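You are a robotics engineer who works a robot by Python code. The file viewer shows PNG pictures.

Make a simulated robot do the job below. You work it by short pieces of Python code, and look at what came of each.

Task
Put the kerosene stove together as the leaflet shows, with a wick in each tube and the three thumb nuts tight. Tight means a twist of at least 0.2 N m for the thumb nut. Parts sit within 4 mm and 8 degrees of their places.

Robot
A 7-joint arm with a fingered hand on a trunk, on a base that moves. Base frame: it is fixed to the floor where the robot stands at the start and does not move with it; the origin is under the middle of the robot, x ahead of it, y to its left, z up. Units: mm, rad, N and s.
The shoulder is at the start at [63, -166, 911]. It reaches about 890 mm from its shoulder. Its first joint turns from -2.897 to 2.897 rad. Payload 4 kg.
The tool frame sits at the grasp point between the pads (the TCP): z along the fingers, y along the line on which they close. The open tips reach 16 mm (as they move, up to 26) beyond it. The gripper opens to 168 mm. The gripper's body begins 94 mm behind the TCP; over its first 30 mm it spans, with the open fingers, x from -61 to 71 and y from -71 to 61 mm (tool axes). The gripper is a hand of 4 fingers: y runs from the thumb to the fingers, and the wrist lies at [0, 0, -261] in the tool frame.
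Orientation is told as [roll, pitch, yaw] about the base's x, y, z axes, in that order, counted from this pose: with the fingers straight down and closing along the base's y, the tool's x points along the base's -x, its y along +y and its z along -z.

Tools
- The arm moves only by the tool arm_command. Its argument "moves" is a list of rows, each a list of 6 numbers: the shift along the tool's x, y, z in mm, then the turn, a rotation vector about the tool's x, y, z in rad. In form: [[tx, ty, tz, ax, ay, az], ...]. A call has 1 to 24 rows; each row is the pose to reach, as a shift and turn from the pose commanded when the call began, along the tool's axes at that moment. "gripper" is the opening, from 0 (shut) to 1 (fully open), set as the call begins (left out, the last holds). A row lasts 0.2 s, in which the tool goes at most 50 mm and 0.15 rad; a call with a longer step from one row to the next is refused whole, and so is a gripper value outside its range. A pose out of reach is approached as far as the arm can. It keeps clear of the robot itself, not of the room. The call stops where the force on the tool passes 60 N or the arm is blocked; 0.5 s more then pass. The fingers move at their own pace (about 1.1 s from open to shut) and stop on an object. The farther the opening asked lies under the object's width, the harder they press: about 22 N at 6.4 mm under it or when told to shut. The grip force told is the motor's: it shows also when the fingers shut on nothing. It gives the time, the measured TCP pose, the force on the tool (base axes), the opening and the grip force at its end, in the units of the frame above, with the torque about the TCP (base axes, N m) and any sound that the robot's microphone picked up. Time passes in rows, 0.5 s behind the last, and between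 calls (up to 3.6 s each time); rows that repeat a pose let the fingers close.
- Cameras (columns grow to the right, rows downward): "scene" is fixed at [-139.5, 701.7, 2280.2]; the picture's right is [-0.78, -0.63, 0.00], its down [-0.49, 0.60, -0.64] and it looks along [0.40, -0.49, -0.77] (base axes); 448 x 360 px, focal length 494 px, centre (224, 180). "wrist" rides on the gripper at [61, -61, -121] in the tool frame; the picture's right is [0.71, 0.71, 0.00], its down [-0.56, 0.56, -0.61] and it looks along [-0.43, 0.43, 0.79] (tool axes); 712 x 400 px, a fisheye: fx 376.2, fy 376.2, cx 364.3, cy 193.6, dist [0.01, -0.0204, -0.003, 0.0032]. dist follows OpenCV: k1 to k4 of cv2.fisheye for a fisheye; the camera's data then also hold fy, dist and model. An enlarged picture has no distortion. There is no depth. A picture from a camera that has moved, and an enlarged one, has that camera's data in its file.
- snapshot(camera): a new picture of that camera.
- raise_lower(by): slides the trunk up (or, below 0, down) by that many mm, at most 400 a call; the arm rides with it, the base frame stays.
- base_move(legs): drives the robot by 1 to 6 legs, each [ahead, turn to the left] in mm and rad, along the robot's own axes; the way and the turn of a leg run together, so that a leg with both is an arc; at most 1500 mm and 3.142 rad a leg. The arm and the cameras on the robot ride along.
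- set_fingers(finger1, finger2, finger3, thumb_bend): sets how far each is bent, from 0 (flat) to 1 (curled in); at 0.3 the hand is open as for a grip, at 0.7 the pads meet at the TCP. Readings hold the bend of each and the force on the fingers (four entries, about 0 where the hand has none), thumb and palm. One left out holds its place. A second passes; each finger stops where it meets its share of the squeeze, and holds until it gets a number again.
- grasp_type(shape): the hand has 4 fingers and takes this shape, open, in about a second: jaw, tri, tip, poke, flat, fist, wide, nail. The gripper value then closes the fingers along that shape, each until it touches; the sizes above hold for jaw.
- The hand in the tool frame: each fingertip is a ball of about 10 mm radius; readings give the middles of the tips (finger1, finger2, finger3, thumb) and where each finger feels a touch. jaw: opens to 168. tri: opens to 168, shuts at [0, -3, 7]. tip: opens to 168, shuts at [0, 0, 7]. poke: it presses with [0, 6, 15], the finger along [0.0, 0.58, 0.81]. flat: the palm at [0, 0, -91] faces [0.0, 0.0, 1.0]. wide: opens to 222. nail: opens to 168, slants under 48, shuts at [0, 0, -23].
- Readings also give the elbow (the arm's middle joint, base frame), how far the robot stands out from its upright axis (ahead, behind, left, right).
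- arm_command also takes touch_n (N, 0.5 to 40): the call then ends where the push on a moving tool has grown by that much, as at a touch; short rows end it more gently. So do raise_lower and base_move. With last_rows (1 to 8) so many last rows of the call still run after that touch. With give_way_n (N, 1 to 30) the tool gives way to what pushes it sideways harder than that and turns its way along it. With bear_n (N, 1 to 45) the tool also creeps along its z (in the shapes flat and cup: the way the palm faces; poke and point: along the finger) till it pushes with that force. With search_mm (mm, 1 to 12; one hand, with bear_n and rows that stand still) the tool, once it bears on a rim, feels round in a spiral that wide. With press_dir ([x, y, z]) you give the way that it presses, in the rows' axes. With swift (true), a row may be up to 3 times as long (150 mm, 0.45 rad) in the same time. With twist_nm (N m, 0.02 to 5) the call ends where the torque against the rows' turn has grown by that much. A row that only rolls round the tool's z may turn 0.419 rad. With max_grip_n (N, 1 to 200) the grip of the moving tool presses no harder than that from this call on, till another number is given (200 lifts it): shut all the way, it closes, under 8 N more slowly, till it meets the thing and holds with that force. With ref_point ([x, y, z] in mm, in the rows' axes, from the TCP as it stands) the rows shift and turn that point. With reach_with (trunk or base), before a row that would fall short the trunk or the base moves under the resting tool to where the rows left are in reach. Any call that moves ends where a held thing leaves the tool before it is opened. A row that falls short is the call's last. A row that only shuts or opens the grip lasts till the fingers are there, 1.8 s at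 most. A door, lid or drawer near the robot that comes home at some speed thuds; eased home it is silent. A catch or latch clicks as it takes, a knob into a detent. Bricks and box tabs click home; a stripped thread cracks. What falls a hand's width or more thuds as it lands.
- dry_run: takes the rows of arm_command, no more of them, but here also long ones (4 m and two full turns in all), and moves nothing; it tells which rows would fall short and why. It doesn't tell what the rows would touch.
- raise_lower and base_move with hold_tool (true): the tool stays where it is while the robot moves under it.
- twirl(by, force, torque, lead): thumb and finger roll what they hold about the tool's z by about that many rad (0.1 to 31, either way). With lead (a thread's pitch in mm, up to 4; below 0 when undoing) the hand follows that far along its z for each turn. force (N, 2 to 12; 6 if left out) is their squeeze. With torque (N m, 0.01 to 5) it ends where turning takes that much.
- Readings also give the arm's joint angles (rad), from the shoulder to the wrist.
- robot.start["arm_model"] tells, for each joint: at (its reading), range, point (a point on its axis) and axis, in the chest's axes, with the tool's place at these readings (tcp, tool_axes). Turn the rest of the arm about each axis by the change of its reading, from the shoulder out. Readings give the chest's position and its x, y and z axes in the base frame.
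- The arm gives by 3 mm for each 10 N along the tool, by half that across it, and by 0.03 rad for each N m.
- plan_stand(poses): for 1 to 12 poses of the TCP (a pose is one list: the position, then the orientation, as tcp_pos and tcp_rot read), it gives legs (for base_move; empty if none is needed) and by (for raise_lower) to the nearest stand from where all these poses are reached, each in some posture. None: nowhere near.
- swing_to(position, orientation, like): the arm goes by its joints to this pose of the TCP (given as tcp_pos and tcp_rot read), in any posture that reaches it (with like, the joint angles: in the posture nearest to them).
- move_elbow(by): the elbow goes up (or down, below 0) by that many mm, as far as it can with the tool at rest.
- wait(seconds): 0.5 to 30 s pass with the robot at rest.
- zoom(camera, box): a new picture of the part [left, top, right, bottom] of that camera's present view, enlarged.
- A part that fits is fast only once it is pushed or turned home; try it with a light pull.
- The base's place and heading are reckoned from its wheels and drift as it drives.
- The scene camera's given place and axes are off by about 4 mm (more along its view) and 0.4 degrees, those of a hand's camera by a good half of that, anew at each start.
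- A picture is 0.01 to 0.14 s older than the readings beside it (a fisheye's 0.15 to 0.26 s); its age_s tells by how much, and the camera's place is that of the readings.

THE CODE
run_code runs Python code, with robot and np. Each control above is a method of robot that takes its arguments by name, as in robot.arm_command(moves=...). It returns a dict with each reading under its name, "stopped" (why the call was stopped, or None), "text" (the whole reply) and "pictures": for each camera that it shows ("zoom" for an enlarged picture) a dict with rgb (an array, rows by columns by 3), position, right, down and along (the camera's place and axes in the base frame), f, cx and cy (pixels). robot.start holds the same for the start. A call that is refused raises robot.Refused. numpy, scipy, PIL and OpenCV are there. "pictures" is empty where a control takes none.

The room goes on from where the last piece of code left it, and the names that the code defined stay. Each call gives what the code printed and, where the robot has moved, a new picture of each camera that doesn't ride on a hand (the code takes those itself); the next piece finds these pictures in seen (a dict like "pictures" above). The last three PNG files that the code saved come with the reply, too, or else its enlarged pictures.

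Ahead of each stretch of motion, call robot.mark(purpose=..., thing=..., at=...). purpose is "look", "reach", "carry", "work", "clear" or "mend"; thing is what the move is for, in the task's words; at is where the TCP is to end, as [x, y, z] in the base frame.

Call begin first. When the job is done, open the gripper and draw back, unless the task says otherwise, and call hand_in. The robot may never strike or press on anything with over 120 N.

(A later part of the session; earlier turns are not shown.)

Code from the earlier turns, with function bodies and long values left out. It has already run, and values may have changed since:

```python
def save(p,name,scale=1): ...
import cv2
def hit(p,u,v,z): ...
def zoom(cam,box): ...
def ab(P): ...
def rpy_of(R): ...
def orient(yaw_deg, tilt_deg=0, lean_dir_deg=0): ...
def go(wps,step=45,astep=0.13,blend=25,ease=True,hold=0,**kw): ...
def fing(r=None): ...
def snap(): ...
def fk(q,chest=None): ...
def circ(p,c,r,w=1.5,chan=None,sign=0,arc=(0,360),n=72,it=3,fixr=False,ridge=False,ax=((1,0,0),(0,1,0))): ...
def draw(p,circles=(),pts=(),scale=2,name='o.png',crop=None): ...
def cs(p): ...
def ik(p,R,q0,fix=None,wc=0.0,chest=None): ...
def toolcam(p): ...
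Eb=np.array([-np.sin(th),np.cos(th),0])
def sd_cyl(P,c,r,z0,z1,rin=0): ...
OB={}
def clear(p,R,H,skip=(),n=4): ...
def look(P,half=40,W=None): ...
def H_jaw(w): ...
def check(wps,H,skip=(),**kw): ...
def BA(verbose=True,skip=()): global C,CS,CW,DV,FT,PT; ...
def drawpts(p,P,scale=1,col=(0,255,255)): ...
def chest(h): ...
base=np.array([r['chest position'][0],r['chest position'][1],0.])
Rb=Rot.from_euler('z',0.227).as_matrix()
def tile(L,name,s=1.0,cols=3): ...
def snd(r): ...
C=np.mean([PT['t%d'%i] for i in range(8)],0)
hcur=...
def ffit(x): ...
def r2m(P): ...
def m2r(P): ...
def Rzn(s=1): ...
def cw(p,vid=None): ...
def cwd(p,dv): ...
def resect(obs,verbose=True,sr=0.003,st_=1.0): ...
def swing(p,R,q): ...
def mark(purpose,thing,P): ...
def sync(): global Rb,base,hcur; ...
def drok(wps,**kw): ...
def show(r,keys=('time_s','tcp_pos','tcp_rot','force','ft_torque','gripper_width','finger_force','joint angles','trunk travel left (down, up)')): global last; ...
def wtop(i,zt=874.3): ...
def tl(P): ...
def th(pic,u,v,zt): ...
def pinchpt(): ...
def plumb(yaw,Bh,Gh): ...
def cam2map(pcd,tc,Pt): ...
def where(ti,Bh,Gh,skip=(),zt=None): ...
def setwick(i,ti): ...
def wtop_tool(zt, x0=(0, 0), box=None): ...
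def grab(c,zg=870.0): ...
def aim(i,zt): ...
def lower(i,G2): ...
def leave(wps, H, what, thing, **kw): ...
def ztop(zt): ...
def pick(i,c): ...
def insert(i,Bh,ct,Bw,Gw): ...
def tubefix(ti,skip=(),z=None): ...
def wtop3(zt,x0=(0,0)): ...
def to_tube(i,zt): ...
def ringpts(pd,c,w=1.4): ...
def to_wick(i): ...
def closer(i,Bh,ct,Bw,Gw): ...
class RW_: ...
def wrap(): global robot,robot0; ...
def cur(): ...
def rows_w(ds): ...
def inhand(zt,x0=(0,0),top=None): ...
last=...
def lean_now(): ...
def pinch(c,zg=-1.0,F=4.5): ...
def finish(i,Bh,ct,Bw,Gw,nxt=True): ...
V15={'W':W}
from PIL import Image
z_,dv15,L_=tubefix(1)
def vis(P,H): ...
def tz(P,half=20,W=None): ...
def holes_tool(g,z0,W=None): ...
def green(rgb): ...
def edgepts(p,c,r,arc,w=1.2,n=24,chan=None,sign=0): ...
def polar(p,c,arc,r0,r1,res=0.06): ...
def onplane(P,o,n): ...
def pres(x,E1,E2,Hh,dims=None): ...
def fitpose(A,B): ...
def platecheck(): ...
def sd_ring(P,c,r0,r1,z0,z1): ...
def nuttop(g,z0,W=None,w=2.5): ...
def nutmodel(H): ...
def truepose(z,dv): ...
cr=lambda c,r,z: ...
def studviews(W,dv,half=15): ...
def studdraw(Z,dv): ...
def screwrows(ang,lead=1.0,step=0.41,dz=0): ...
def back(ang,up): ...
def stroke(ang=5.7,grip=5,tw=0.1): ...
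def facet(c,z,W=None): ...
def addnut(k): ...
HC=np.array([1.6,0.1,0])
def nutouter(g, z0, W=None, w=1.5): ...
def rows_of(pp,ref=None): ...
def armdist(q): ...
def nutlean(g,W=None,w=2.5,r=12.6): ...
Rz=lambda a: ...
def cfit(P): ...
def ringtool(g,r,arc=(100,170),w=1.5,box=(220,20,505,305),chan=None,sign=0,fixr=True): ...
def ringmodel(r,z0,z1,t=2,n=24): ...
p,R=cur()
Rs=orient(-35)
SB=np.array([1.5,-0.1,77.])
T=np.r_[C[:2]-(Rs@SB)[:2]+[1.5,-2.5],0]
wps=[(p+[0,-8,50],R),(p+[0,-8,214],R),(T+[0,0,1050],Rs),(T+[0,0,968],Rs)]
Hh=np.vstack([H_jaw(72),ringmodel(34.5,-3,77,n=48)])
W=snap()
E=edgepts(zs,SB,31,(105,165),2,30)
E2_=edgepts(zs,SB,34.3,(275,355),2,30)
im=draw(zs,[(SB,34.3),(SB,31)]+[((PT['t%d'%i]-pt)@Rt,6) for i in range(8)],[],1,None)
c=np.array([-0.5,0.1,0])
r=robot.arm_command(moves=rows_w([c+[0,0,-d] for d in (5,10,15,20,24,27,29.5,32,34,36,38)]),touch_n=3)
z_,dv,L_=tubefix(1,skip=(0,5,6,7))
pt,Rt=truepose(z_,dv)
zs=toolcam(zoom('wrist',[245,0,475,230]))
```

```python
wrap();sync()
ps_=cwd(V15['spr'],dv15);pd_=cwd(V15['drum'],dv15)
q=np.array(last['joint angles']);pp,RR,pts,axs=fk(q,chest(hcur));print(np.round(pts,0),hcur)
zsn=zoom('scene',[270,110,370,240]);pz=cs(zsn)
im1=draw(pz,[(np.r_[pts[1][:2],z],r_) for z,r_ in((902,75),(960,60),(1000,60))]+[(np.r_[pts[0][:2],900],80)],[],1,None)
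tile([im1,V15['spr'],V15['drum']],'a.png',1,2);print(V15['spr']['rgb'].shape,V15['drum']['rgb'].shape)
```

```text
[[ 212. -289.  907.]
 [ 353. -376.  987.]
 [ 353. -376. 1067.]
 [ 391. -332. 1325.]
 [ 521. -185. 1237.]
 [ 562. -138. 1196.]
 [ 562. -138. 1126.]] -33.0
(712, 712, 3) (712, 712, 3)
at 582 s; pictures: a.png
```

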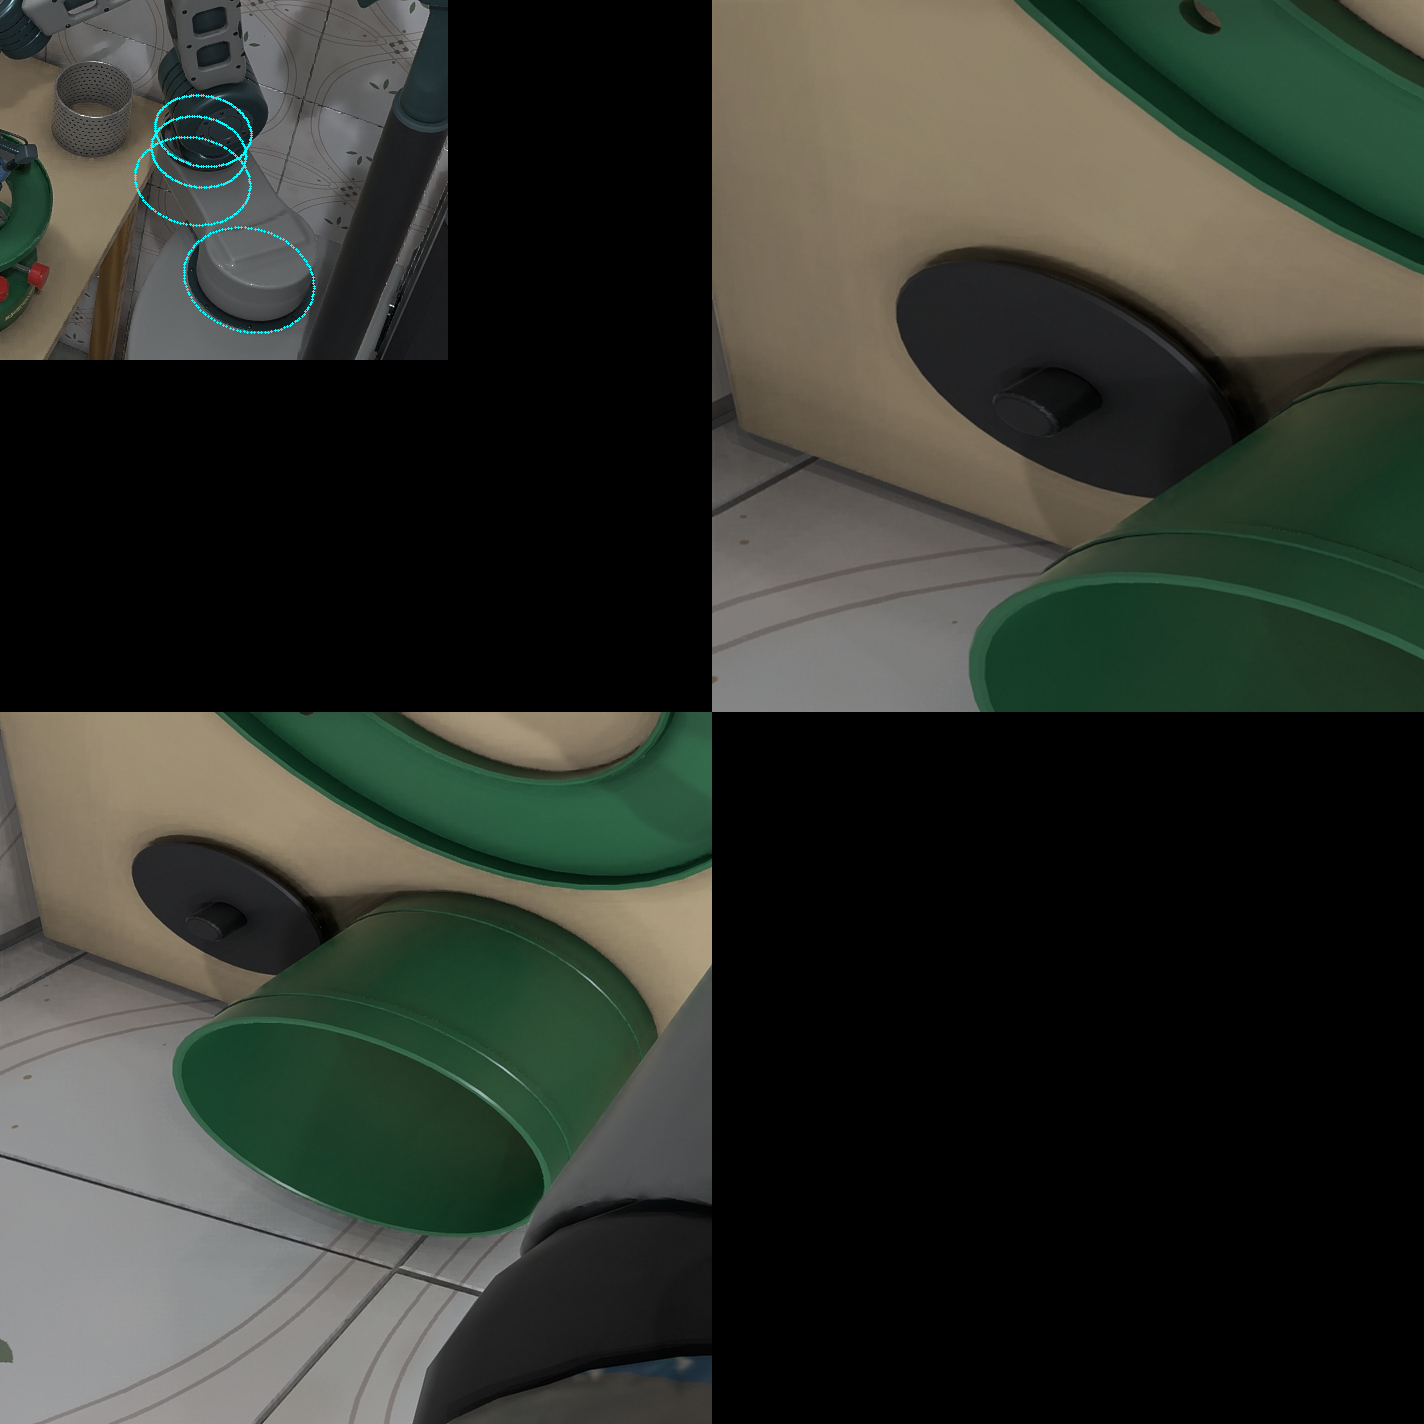

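```python
wrap()
zsn=zoom('scene',[285,130,360,190]);pz=cs(zsn)
im1=cv2.resize(zsn['rgb'],None,fx=2,fy=2,interpolation=cv2.INTER_CUBIC)
im2=draw(pz,[(np.r_[pts[1][:2],z],r_) for z,r_ in((945,62),(987,62))],[],2,None)
tile([im1,im2],'a.png',1,2)
# spreader
for zz in (766,769,772):
    c,r_=cfit([hit(ps_,u-712,v,zz) for u,v in((897,310),(950,262),(1100,302),(1215,392),(1000,437),(1120,493),(930,378))]);print('disc',zz,c.round(1),round(r_,1))
for zz in (780,784,788):
    c,r_=cfit([hit(ps_,u-712,v,zz) for u,v in((993,402),(1012,391),(1050,408),(1062,428),(1040,436),(1005,422))]);print('knob',zz,c.round(1),round(r_,1))
for zz in (840,845,850,855):
    c,r_=cfit([hit(pd_,u,v-712,zz) for u,v in((173,1070),(240,1018),(400,1052),(530,1145),(550,1195),(450,1236),(280,1184),(195,1115))]);print('drum top',zz,c.round(1),round(r_,1))
c,r_=cfit([hit(pd_,u,v-712,760.5) for u,v in((380,900),(440,891),(550,918),(630,975),(658,1025))]);print('drum foot',c.round(1),round(r_,1))
```

```text
disc 766 [1013.8 -392.1  766. ] 36.7
disc 769 [1009.4 -390.6  769. ] 36.4
disc 772 [1004.9 -389.2  772. ] 36.0
knob 780 [1012.2 -391.7  780. ] 7.4
knob 784 [1006.1 -389.6  784. ] 7.3
knob 788 [ 999.9 -387.6  788. ] 7.2
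drum top 840 [1007.3 -282.6  840. ] 72.4
drum top 845 [ 997.9 -281.6  845. ] 71.0
drum top 850 [ 988.6 -280.5  850. ] 69.6
drum top 855 [ 979.2 -279.5  855. ] 68.2
drum foot [ 982.4 -279.4  760.5] 71.4
at 582 s; pictures: a.png
```

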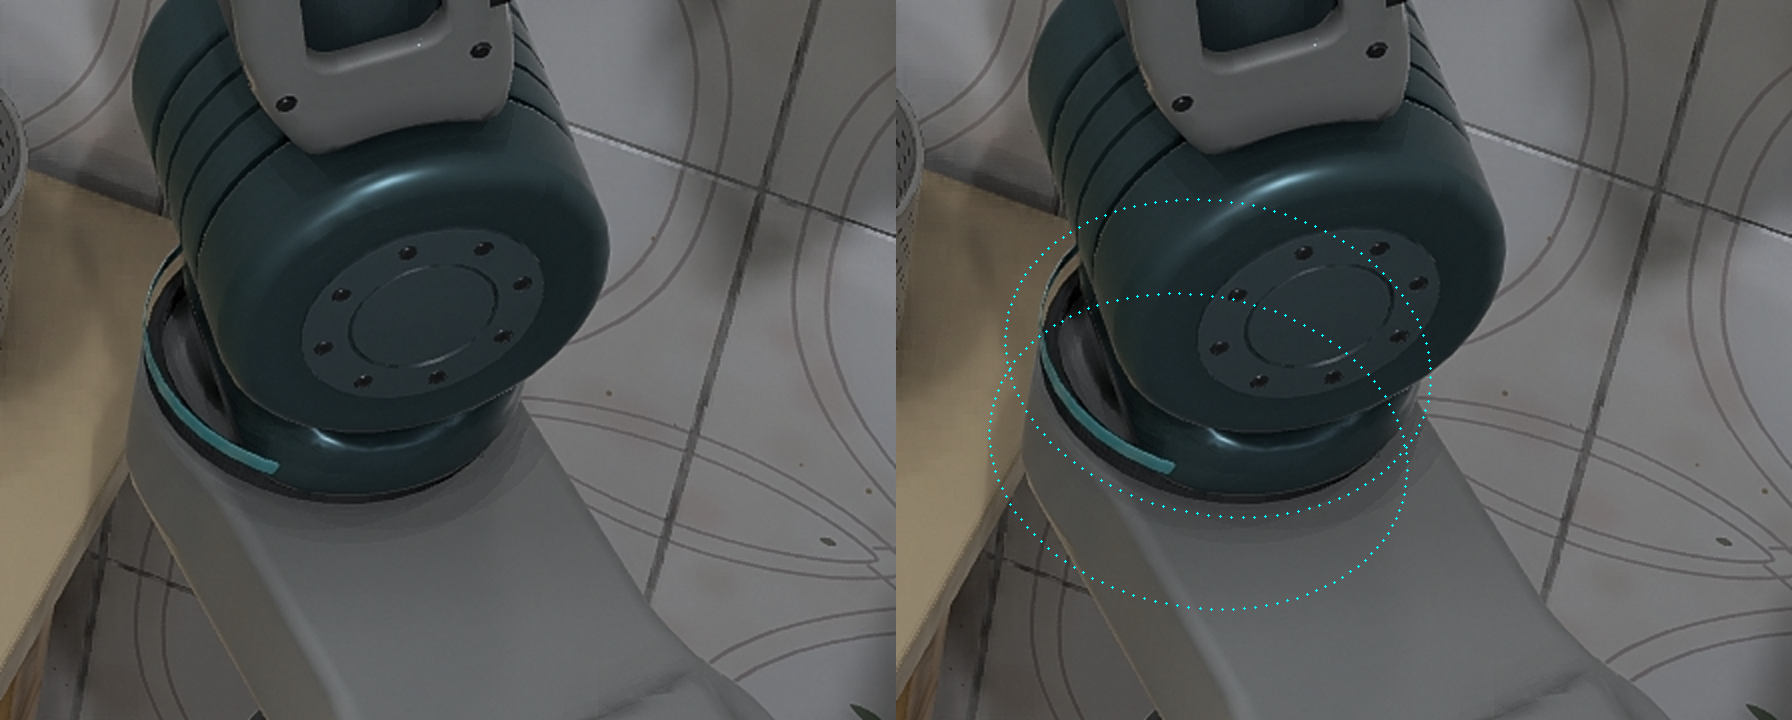

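```python
wrap();sync()
SP=np.array([1008.,-390,0]);DR=np.array([984.,-280,0])
def pose_r(p,R):return [float(x) for x in m2r(p)]+[float(x) for x in rpy_of(Rzn(-1)@R)]
for L in ([(SP+[0,0,778],orient(-33)),(SP+[0,0,870],orient(-33))],[(DR+[0,0,853],orient(-33)),(DR+[0,0,890],orient(-33))]):
    r=robot.plan_stand(poses=[pose_r(*x) for x in L]);print(r['text'][:300])
print(ab(SP),ab(DR),ab(np.r_[base[:2],0]),ab(C))
zsn=zoom('scene',[235,160,375,300]);pz=cs(zsn)
P=np.array([base+Rb@[x,y,897] for x in(140,160,177) for y in np.linspace(-110,190,40)])
im=drawpts(pz,P,3);Image.fromarray(im).save('a.png')
```

```text
legs: [[300.0, 0.0], [0.0, 0.262]]
by: -300.0
legs: [[75.0, 0.0], [0.0, 0.262]]
by: 0.0
[ 899.69 -598.93    0.  ] [ 900.07 -486.34    0.  ] [  83.99 -328.65    0.  ] [ 517.19 -253.48  862.35]
at 582 s; pictures: scene, a.png
```

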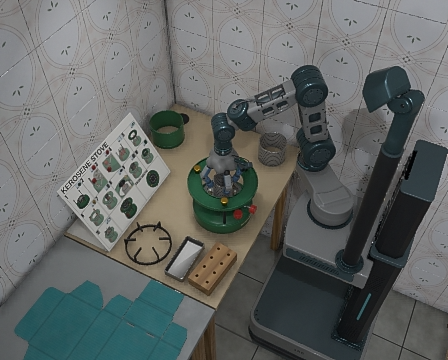

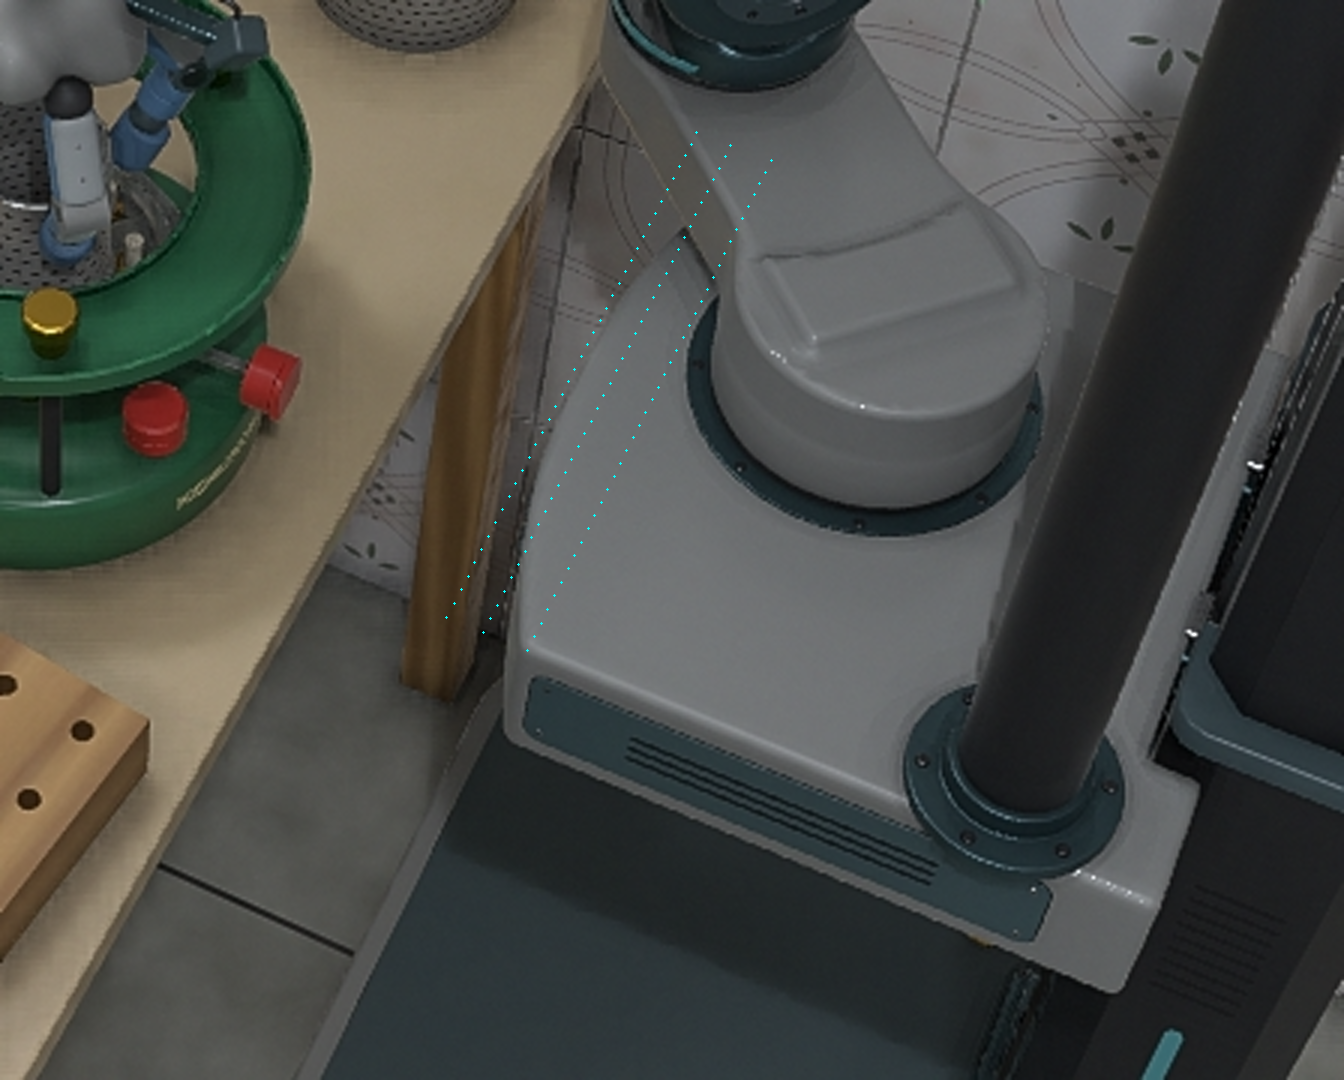

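```python
wrap();sync()
for u,v in((403,682),(455,700),(478,655)): print('leg',ab(hit(pz,u/3,v/3,0)).round(0))
zb=zoom('scene',[235,200,385,360]);pb=cs(zb)
P=np.array([base+Rb@[x,y,z] for z in (0,) for x,y in [(267,yy) for yy in np.linspace(-267,267,40)]+[(xx,-267) for xx in np.linspace(0,267,20)]])
Image.fromarray(drawpts(pb,P,2.5)).save('a.png')
h1=2
for D in (90,100,110,120):
    chD=(np.array([*(base[:2]+D*Rb[:2,0]),1099.5+h1]),Rb)
    for nm,P_,R_ in(('spr',SP+[0,0,778],orient(-33)),('spr+',SP+[0,0,875],orient(-33)),('drum',DR+[0,0,853],orient(-33)),('drum+',DR+[0,0,900],orient(-33))):
        q_,e=ik(P_,R_,[0.45,-0.15,1.3,0.6,0,1.2,-0.8],fix={1:-0.12},chest=chD);print(D,nm,q_.round(2),round(e,1))
OB['drum']=lambda P:sd_cyl(P,DR,70,760,853)
for w_ in (72,80,88):
  for off in (0,4):
    print(w_,off,[clear(SP-off*Eb+[0,0,zz],orient(-32.5),H_jaw(w_+7),('table',),3) for zz in(778,800,820)])
```

```text
leg [ 424. -627.    0.]
leg [ 386. -630.    0.]
leg [ 387. -671.    0.]
90 spr [ 0.49 -0.12  1.55  0.26  0.    1.33 -1.14] 3.0
90 spr+ [ 0.49 -0.12  1.37  0.26  0.    1.51 -1.14] 1.1
90 drum [ 0.33 -0.12  1.04  0.96 -0.    1.13 -0.98] 0.0
90 drum+ [ 0.33 -0.12  0.97  0.93 -0.    1.24 -0.98] 0.0
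100 spr [ 0.49 -0.12  1.41  0.54 -0.    1.2  -1.14] 0.0
100 spr+ [ 0.49 -0.12  1.2   0.6  -0.    1.35 -1.14] 0.0
100 drum [ 0.33 -0.12  0.99  1.06 -0.    1.09 -0.98] 0.0
100 drum+ [ 0.33 -0.12  0.92  1.03 -0.    1.2  -0.98] 0.0
110 spr [ 0.5  -0.12  1.31  0.72 -0.    1.11 -1.15] 0.0
110 spr+ [ 0.5  -0.12  1.11  0.76 -0.    1.27 -1.15] 0.0
110 drum [ 0.34 -0.12  0.95  1.14 -0.    1.05 -0.99] 0.0
110 drum+ [ 0.34 -0.12  0.87  1.12 -0.    1.16 -0.99] 0.0
120 spr [ 0.5  -0.12  1.25  0.85 -0.    1.05 -1.15] 0.0
120 spr+ [ 0.5  -0.12  1.05  0.88 -0.    1.22 -1.15] 0.0
120 drum [ 0.34 -0.12  0.91  1.22 -0.    1.01 -0.99] 0.0
120 drum+ [ 0.34 -0.12  0.82  1.2  -0.    1.12 -0.99] 0.0
72 0 [[(-2.3, 'drum'), (21.8, 'wallB'), (29.6, 'wallR')], [(-2.3, 'drum'), (21.8, 'wallB'), (29.6, 'wallR')], [(0.5, 'drum'), (21.8, 'wallB'), (29.6, 'wallR')]]
72 4 [[(0.8, 'drum'), (21.8, 'wallB'), (25.6, 'wallR')], [(0.8, 'drum'), (21.8, 'wallB'), (25.6, 'wallR')], [(3.8, 'drum'), (21.8, 'wallB'), (25.6, 'wallR')]]
80 0 [[(-2.5, 'drum'), (20.5, 'wallB'), (28.3, 'wallR')], [(-2.5, 'drum'), (20.5, 'wallB'), (28.3, 'wallR')], [(0.1, 'drum'), (20.5, 'wallB'), (28.3, 'wallR')]]
80 4 [[(0.6, 'drum'), (20.5, 'wallB'), (24.3, 'wallR')], [(0.6, 'drum'), (20.5, 'wallB'), (24.3, 'wallR')], [(3.3, 'drum'), (20.5, 'wallB'), (24.3, 'wallR')]]
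88 0 [[(-2.6, 'drum'), (19.4, 'wallB'), (27.2, 'wallR')], [(-2.6, 'drum'), (19.4, 'wallB'), (27.2, 'wallR')], [(-0.5, 'drum'), (19.4, 'wallB'), (27.2, 'wallR')]]
88 4 [[(0.4, 'drum'), (19.4, 'wallB'), (23.2, 'wallR')], [(0.4, 'drum'), (19.4, 'wallB'), (23.2, 'wallR')], [(2.9, 'drum'), (19.4, 'wallB'), (23.2, 'wallR')]]
at 582 s; pictures: a.png
```

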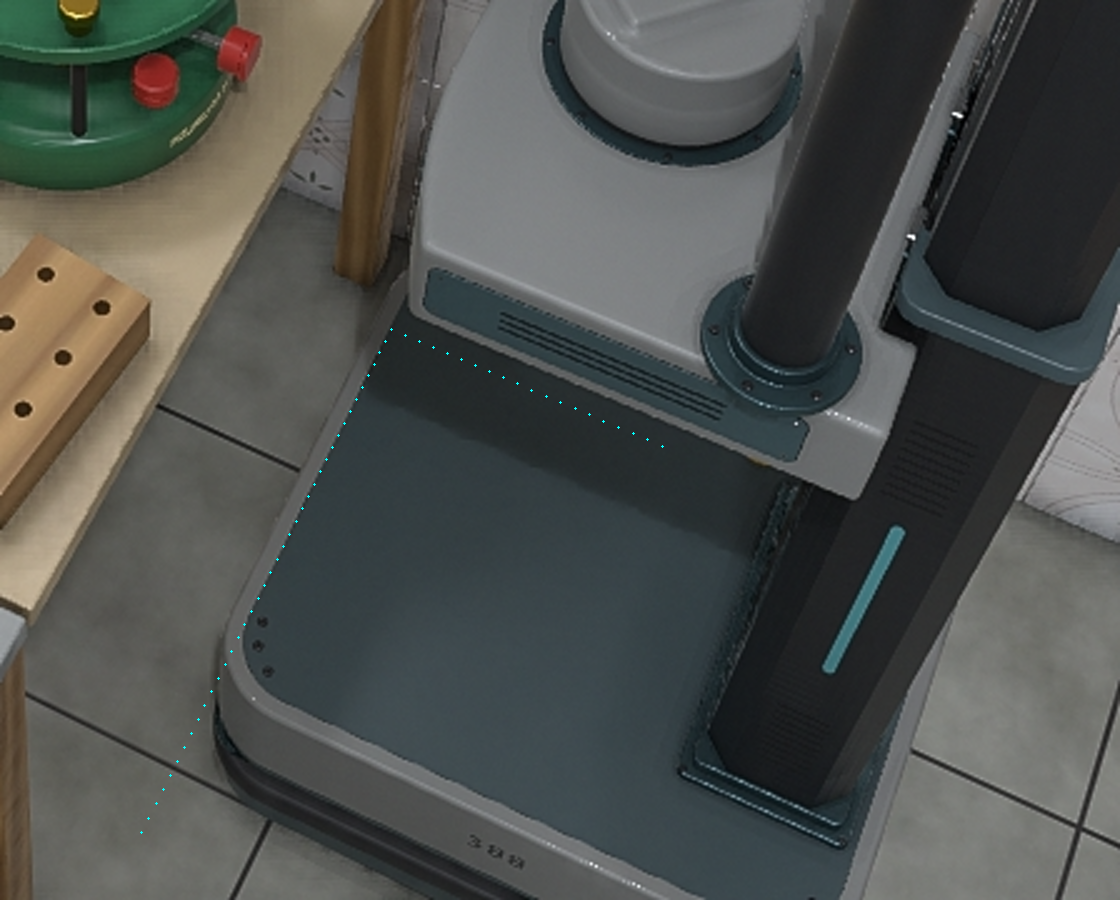

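```python
wrap()
p,R=cur()
mark('clear','inner sleeve',p+[0,0,35])
r=robot.arm_command(moves=[[0.]*6],gripper=88/168);show(r);fing()
r=robot.raise_lower(by=35);show(r);sync()
W=snap();z_,dv,L_=tubefix(1,skip=(0,5,6,7));zz_=zoom('wrist',[250,0,470,220]);pcd=cwd(zz_,dv)
tile([draw(pcd,[(np.r_[C[:2],939],34.4),(np.r_[C[:2],859],34.3)],[],1,None)],'a.png',1.4)
```

```text
stopped: None | time_s=582.8 tcp_po=[561.4, -138.5, 936.6] tcp_ro=[0.006, -0.001, -0.603] force=[0.1, 0.1, -0.4] ft_tor=[0.01, -0.02, -0.01] grippe=87.8 finger=0.0 joint =[0.778, -1.403, 0.086, 2.073, 0.0, 0.977, -0.115] trunk =[-552.0, 38.0]
{'gripper_width': 87.8, 'finger_force': 0.0, 'shape': 'jaw', 'bend': [0.49, 0.49, 0.49, 0.49], 'finger forces': [0.1, 0.0, 0.0, 0.0, 0.0, 0.0], 'fingertips': [[52.3, 0.0, 5.9], [0.8, 53.1, 7.3], [-52.8, -0.1, 6.5], [0.1, -53.9, 5.6]]}
stopped: None | time_s=583.9 tcp_po=[560.6, -137.4, 970.9] tcp_ro=[0.005, -0.002, -0.602] force=[0.6, -0.2, -0.6] ft_tor=[0.0, 0.01, -0.02] grippe=87.9 finger=0.1 joint =[0.771, -1.398, 0.082, 2.077, 0.0, 0.977, -0.115] trunk =[-587.0, 3.0]
rims [0, 41, 49, 48, 47, 27, 0, 0] dv [ 0.1  0.1 -0.5] [-0.89  1.19  1.38] mad 0.25
at 584 s; pictures: scene, a.png
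```

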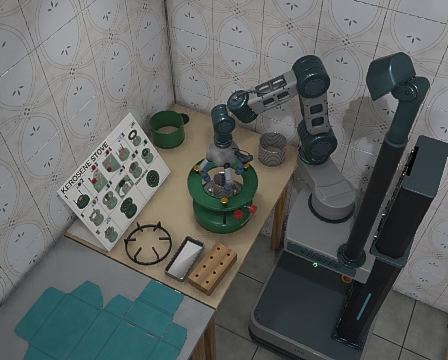

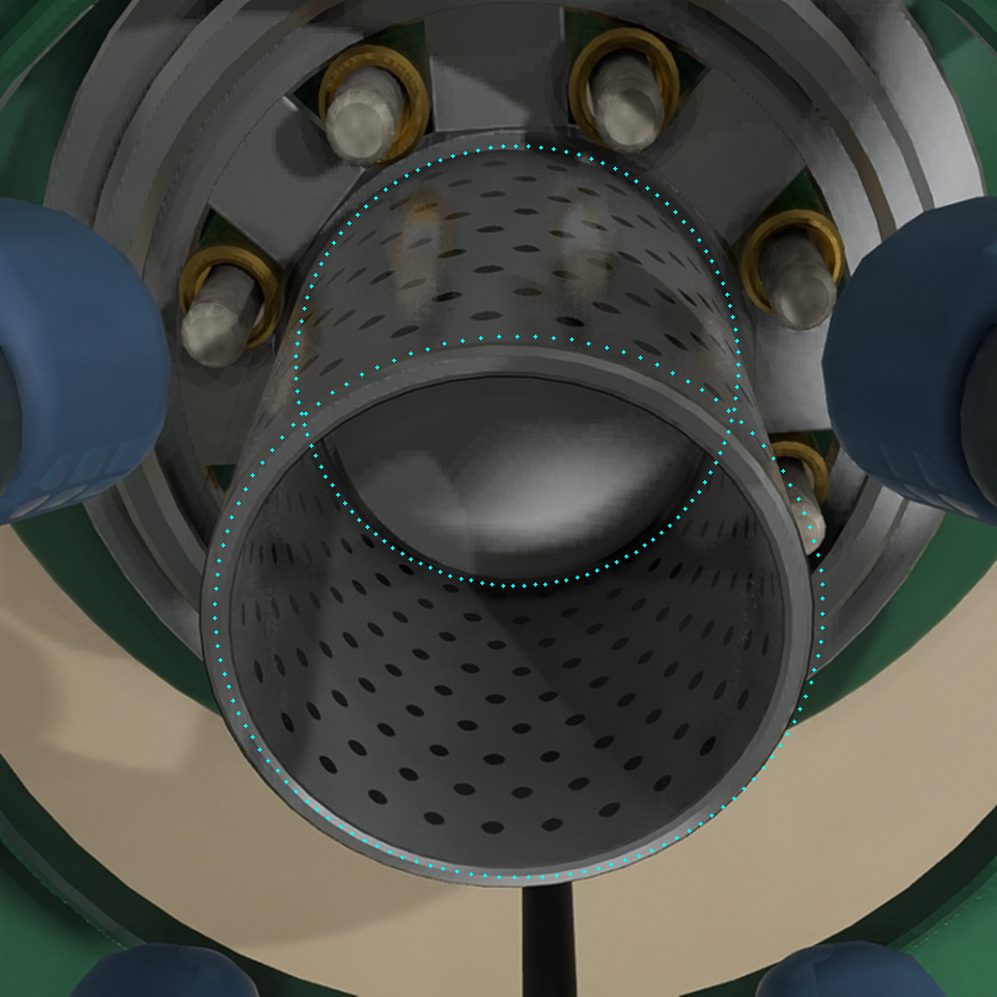

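```python
wrap()
for z0 in (938,940,942):
    c,r_=cfit([hit(pcd,u/1.4,v/1.4,z0) for u,v in((201,630),(811,620),(505,887),(510,346))]);c,r_,m,n=circ(pcd,c,r_,w=0.7,it=3,arc=(-80,100));print(z0,(c-C).round(2),round(r_,2),round(m,2))
OB['sleeveI']=lambda P:sd_cyl(P,C,36,858,941)
p,R=cur();Rn=orient(-32.5)
wps=[(p+[0,0,22],R),(np.array([670,-290,995.]),Rn),(np.array([715,-355,920.]),Rn)]
check(wps,H_jaw(95),blend=25);drok(wps)
mark('reach','flame spreader',SP+[0,0,778])
r=go(wps,blend=25)
r=robot.base_move(legs=[[105,0]]);show(r);print(r['robot x, y, heading'],r['text'].split('\n')[-1]);sync()
W=snap();save(W,'a.png',2)
```

```text
938 [ 2.02 -1.03 75.65] 35.09 0.04
940 [ 0.9  -1.22 77.65] 34.63 0.04
942 [-0.22 -1.41 79.65] 34.16 0.04
[('sleeveI', (23.3, [563.0, -139.0, 977.0])), ('NpB', (23.6, [586.0, -172.0, 993.0])), ('NpA', (34.4, [607.0, -200.0, 994.0])), ('plate', (35.6, [684.0, -310.0, 972.0]))]
stopped: None | time_s=585.9 tcp_po=[712.1, -354.4, 921.7] tcp_ro=[-0.003, 0.0, -0.568] force=[-0.2, 0.5, -0.4] ft_tor=[-0.02, -0.02, 0.0] grippe=88.0 finger=0.0 joint =[1.009, -0.922, 0.419, 1.806, 0.005, 0.918, -0.867] trunk =[-587.0, 3.0]
stopped: None | time_s=587.1 tcp_po=[812.8, -330.1, 922.2] tcp_ro=[-0.002, -0.003, -0.569] force=[-0.3, 0.0, -0.2] ft_tor=[0.03, -0.01, 0.0] grippe=88.0 finger=0.0 joint =[1.007, -0.923, 0.417, 1.808, 0.007, 0.918, -0.866] trunk =[-587.0, 3.0]
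[252.2, -279.1, 0.231] stops so far: 2
at 587 s; pictures: scene, a.png
```

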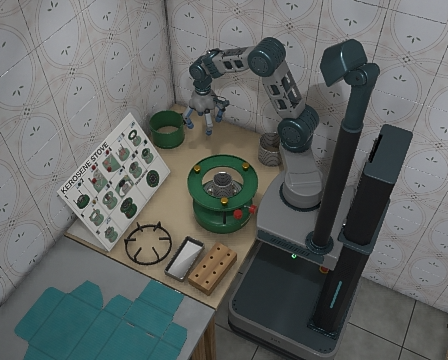

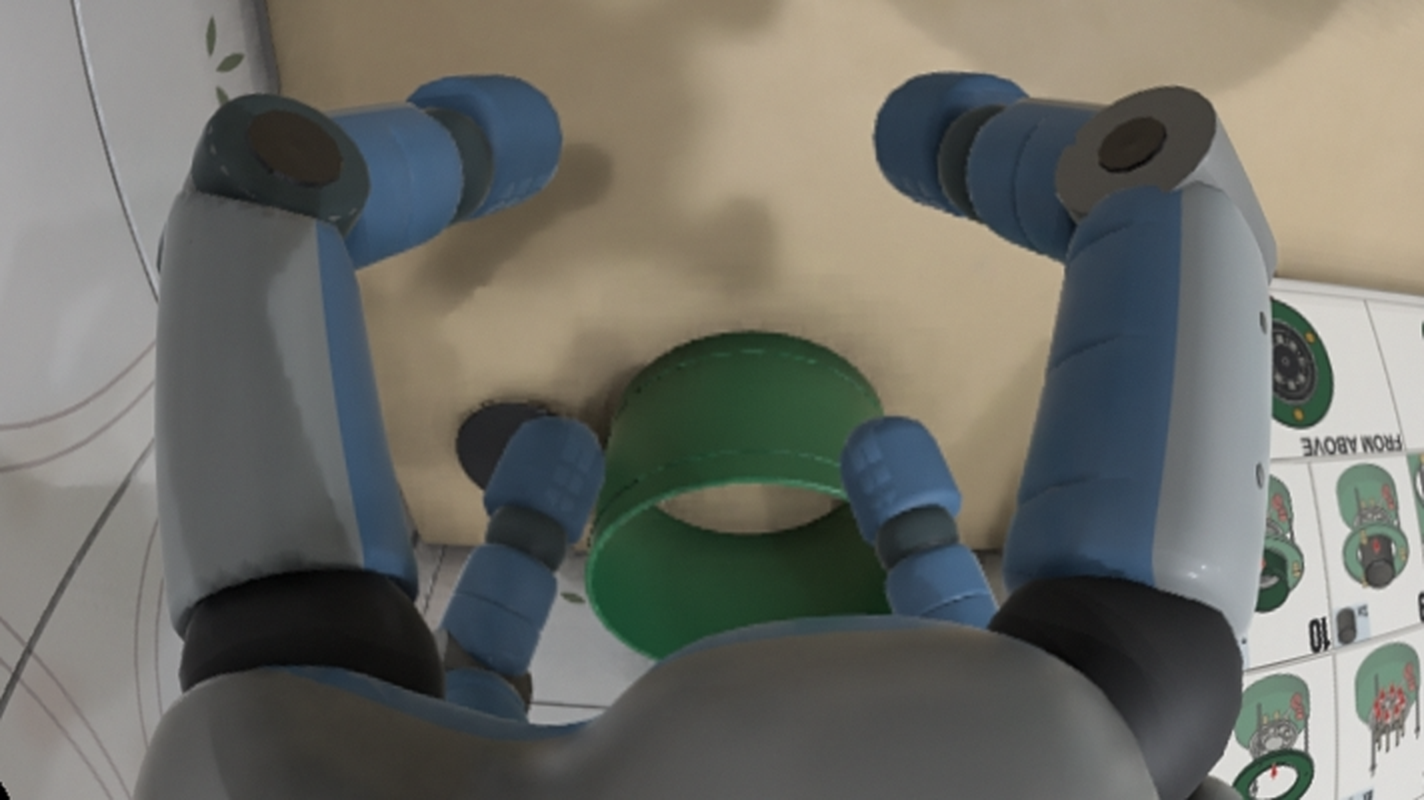

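```python
wrap();sync()
dvn=np.r_[0,0,0,-1,1.5,1.]
zd=cwd(zoom('wrist',[215,150,455,345]),dvn);zsp=cwd(zoom('wrist',[200,180,300,280]),dvn);pw=cwd(W,dvn)
print('corner',ab(hit(pw,421/2,545/2,760.5)).round(0),'back',ab(hit(pw,990/2,549/2,760.5)).round(0),'right',ab(hit(pw,275/2,50/2,760.5)).round(0))
ims=[draw(zd,[(DR+[0,0,760.5],70),(DR+[0,0,852.5],69.5),(DR+[0,0,760.5],66.5)],[],1,None),draw(zsp,[(SP+[0,0,769.5],36.3)],[],1,None)]
tile(ims,'a.png',1.3,2);V20=dict(zd=zd,zsp=zsp)
```

```text
corner [ 983. -690.  760.] back [ 983. -340.  760.] right [ 681. -684.  760.]
at 587 s; pictures: a.png
```

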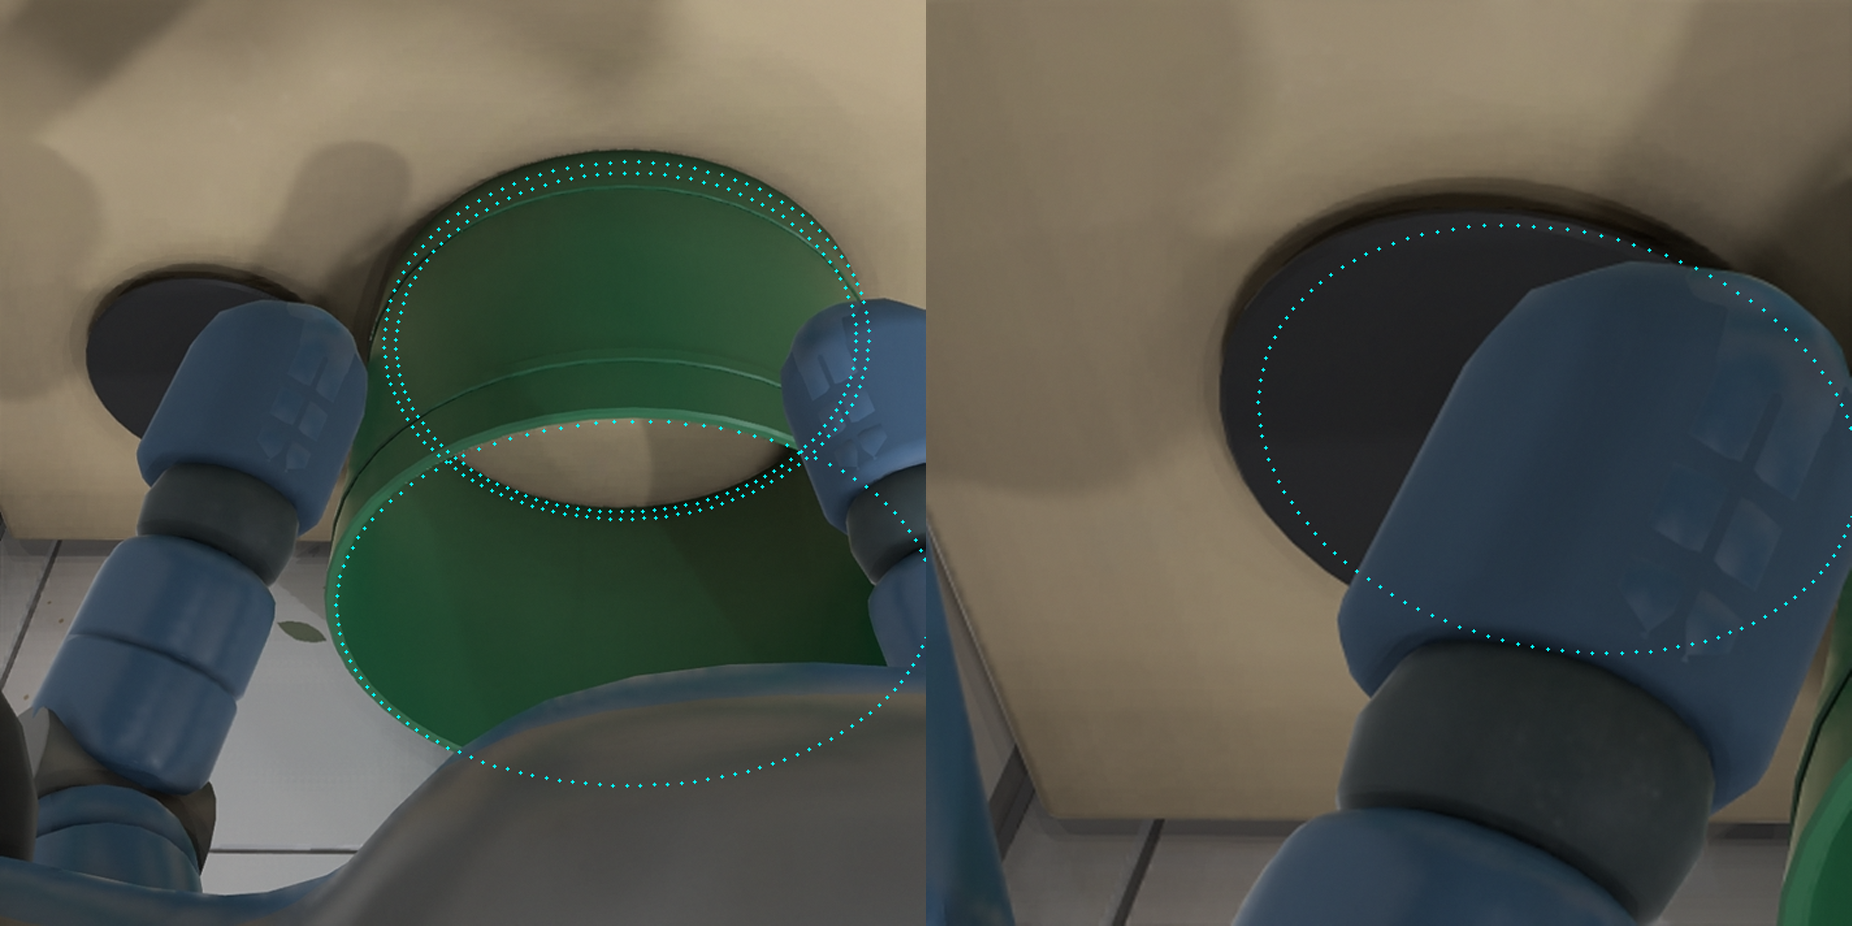

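```python
wrap()
P1=[hit(zd,u/1.3,v/1.3,760.5) for u,v in((620,150),(500,176),(750,176),(420,232),(835,250))];c1,r1=cfit(P1);print('foot',c1.round(1),round(r1,1))
for z0 in (850,852.5,855):
    c,r_=cfit([hit(zd,u/1.3,v/1.3,z0) for u,v in((325,600),(625,408),(780,435),(440,445),(350,520),(455,748),(360,685))]);print(z0,c.round(1),round(r_,1))
cs_,rs_=cfit([hit(zsp,(u-926)/1.3,v/1.3,769.5) for u,v in((1219,385),(1340,582),(1265,520),(1250,305),(1440,212),(1600,225))]);print('spr',cs_.round(1),round(rs_,1))
DR=np.array([982.5,-282,0]);SP=np.array([1006.5,-394.5,0]);OB['drum']=lambda P:sd_cyl(P,DR,71,760,854)
p,R=cur();Rn=orient(-32.5);T=SP-5*Eb+[1.5,-2,0]
wps=[(np.array([900,-385,895.]),Rn),(T+[0,0,885],Rn),(T+[0,0,850],Rn)]
check(wps,H_jaw(95),blend=20);drok(wps+[(T+[0,0,777],Rn)],blend=20)
r=go(wps,blend=20,step=38,hold=1);print(r['elbow'])
W=snap();save(W,'a.png',2)
```

```text
foot [ 978.7 -283.1  760.5] 68.0
850 [ 984.3 -282.5  850. ] 70.5
852.5 [ 980.9 -283.3  852.5] 69.6
855 [ 977.6 -284.2  855. ] 68.7
spr [1007.9 -393.   769.5] 38.0
[('drum', (7.1, [1009.0, -401.0, 850.0]))]
stopped: None | time_s=589.3 tcp_po=[1006.3, -397.3, 847.1] tcp_ro=[-0.004, -0.001, -0.567] force=[0.3, 0.2, 0.2] ft_tor=[-0.01, 0.01, -0.04] grippe=88.0 finger=0.1 joint =[0.586, -0.225, 1.243, 0.604, 0.016, 1.295, -1.15] trunk =[-587.0, 3.0]
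[723.9, -359.6, 1153.5]
at 589 s; pictures: scene, a.png
```

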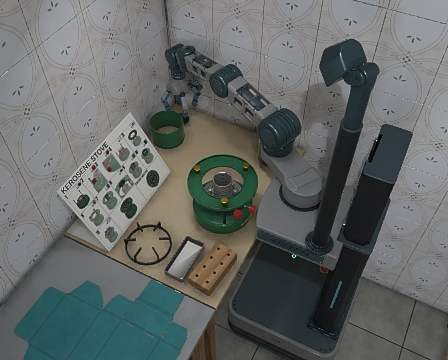

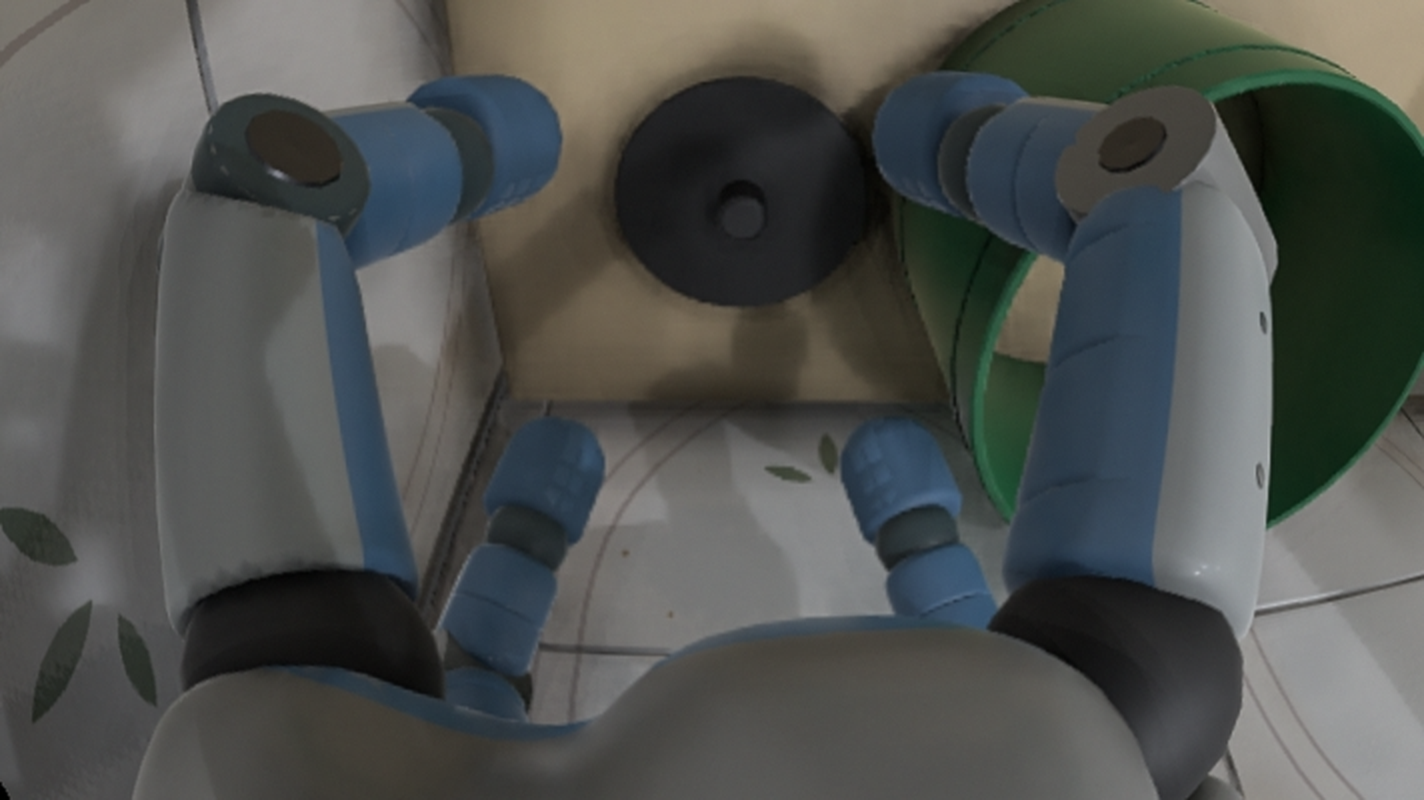

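```python
wrap()
tW=toolcam(W);zs=toolcam(zoom('wrist',[295,25,450,170]));zd=toolcam(zoom('wrist',[430,0,712,282]))
for z0 in (76,79,82):
    c,r_=cfit([hit(tW,u/2,v/2,z0) for u,v in((615,195),(869,195),(742,77),(742,306))]);c,r_,m,n=circ(zs,c,r_,w=1.2,it=3,arc=(40,230));print('disc',z0,c.round(2),round(r_,2),round(m,2))
    if z0==79:cS,rS=c,r_
for z0 in (62,65,68):
    c,r_=cfit([hit(tW,u/2,v/2,z0) for u,v in((719,217),(766,217),(742,196),(742,238))]);print('knob',z0,c.round(2),round(r_,2))
for z0 in (-7,-4.5,-2):
    c,r_=cfit([hit(tW,u/2,v/2,z0) for u,v in((972,420),(990,325),(1030,255),(1005,522),(1300,71),(1400,108),(1270,528),(1350,470),(1215,85))]);print('drum',z0,c.round(2),round(r_,2))
    if z0==-4.5:cD,rD=c,r_
H0=H_jaw(88+7);H0[:,:2]+=HC[:2]
for w_ in (80,88):
    H0=H_jaw(w_+7);H0[:,:2]+=HC[:2];m=H0[:,2]>-4.5-70-10
    print(w_,(np.linalg.norm(H0[m,:2]-cD[:2],axis=1)-rD-0.8-H0[m,3]).min())
tile([draw(zs,[(cS,rS),(np.r_[cS[:2],65],7.3)],[],1,None),draw(zd,[(cD,rD),(np.r_[cD[:2],88],rD)],[],1,None)],'a.png',1.3,2)
```

```text
disc 76 [ 3.73  5.26 76.  ] 36.19 0.1
disc 79 [ 2.82  6.24 79.  ] 36.76 0.11
disc 82 [ 1.93  7.22 82.  ] 37.33 0.1
knob 62 [ 4.34  4.25 62.  ] 6.15
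knob 65 [ 3.37  5.29 65.  ] 6.25
knob 68 [ 2.4   6.33 68.  ] 6.35
drum -7 [85.25 81.4  -7.  ] 67.79
drum -4.5 [85.77 84.55 -4.5 ] 69.33
drum -2 [86.29 87.7  -2.  ] 70.86
80 2.621161399224004
88 2.452376748065358
at 589 s; pictures: a.png
```

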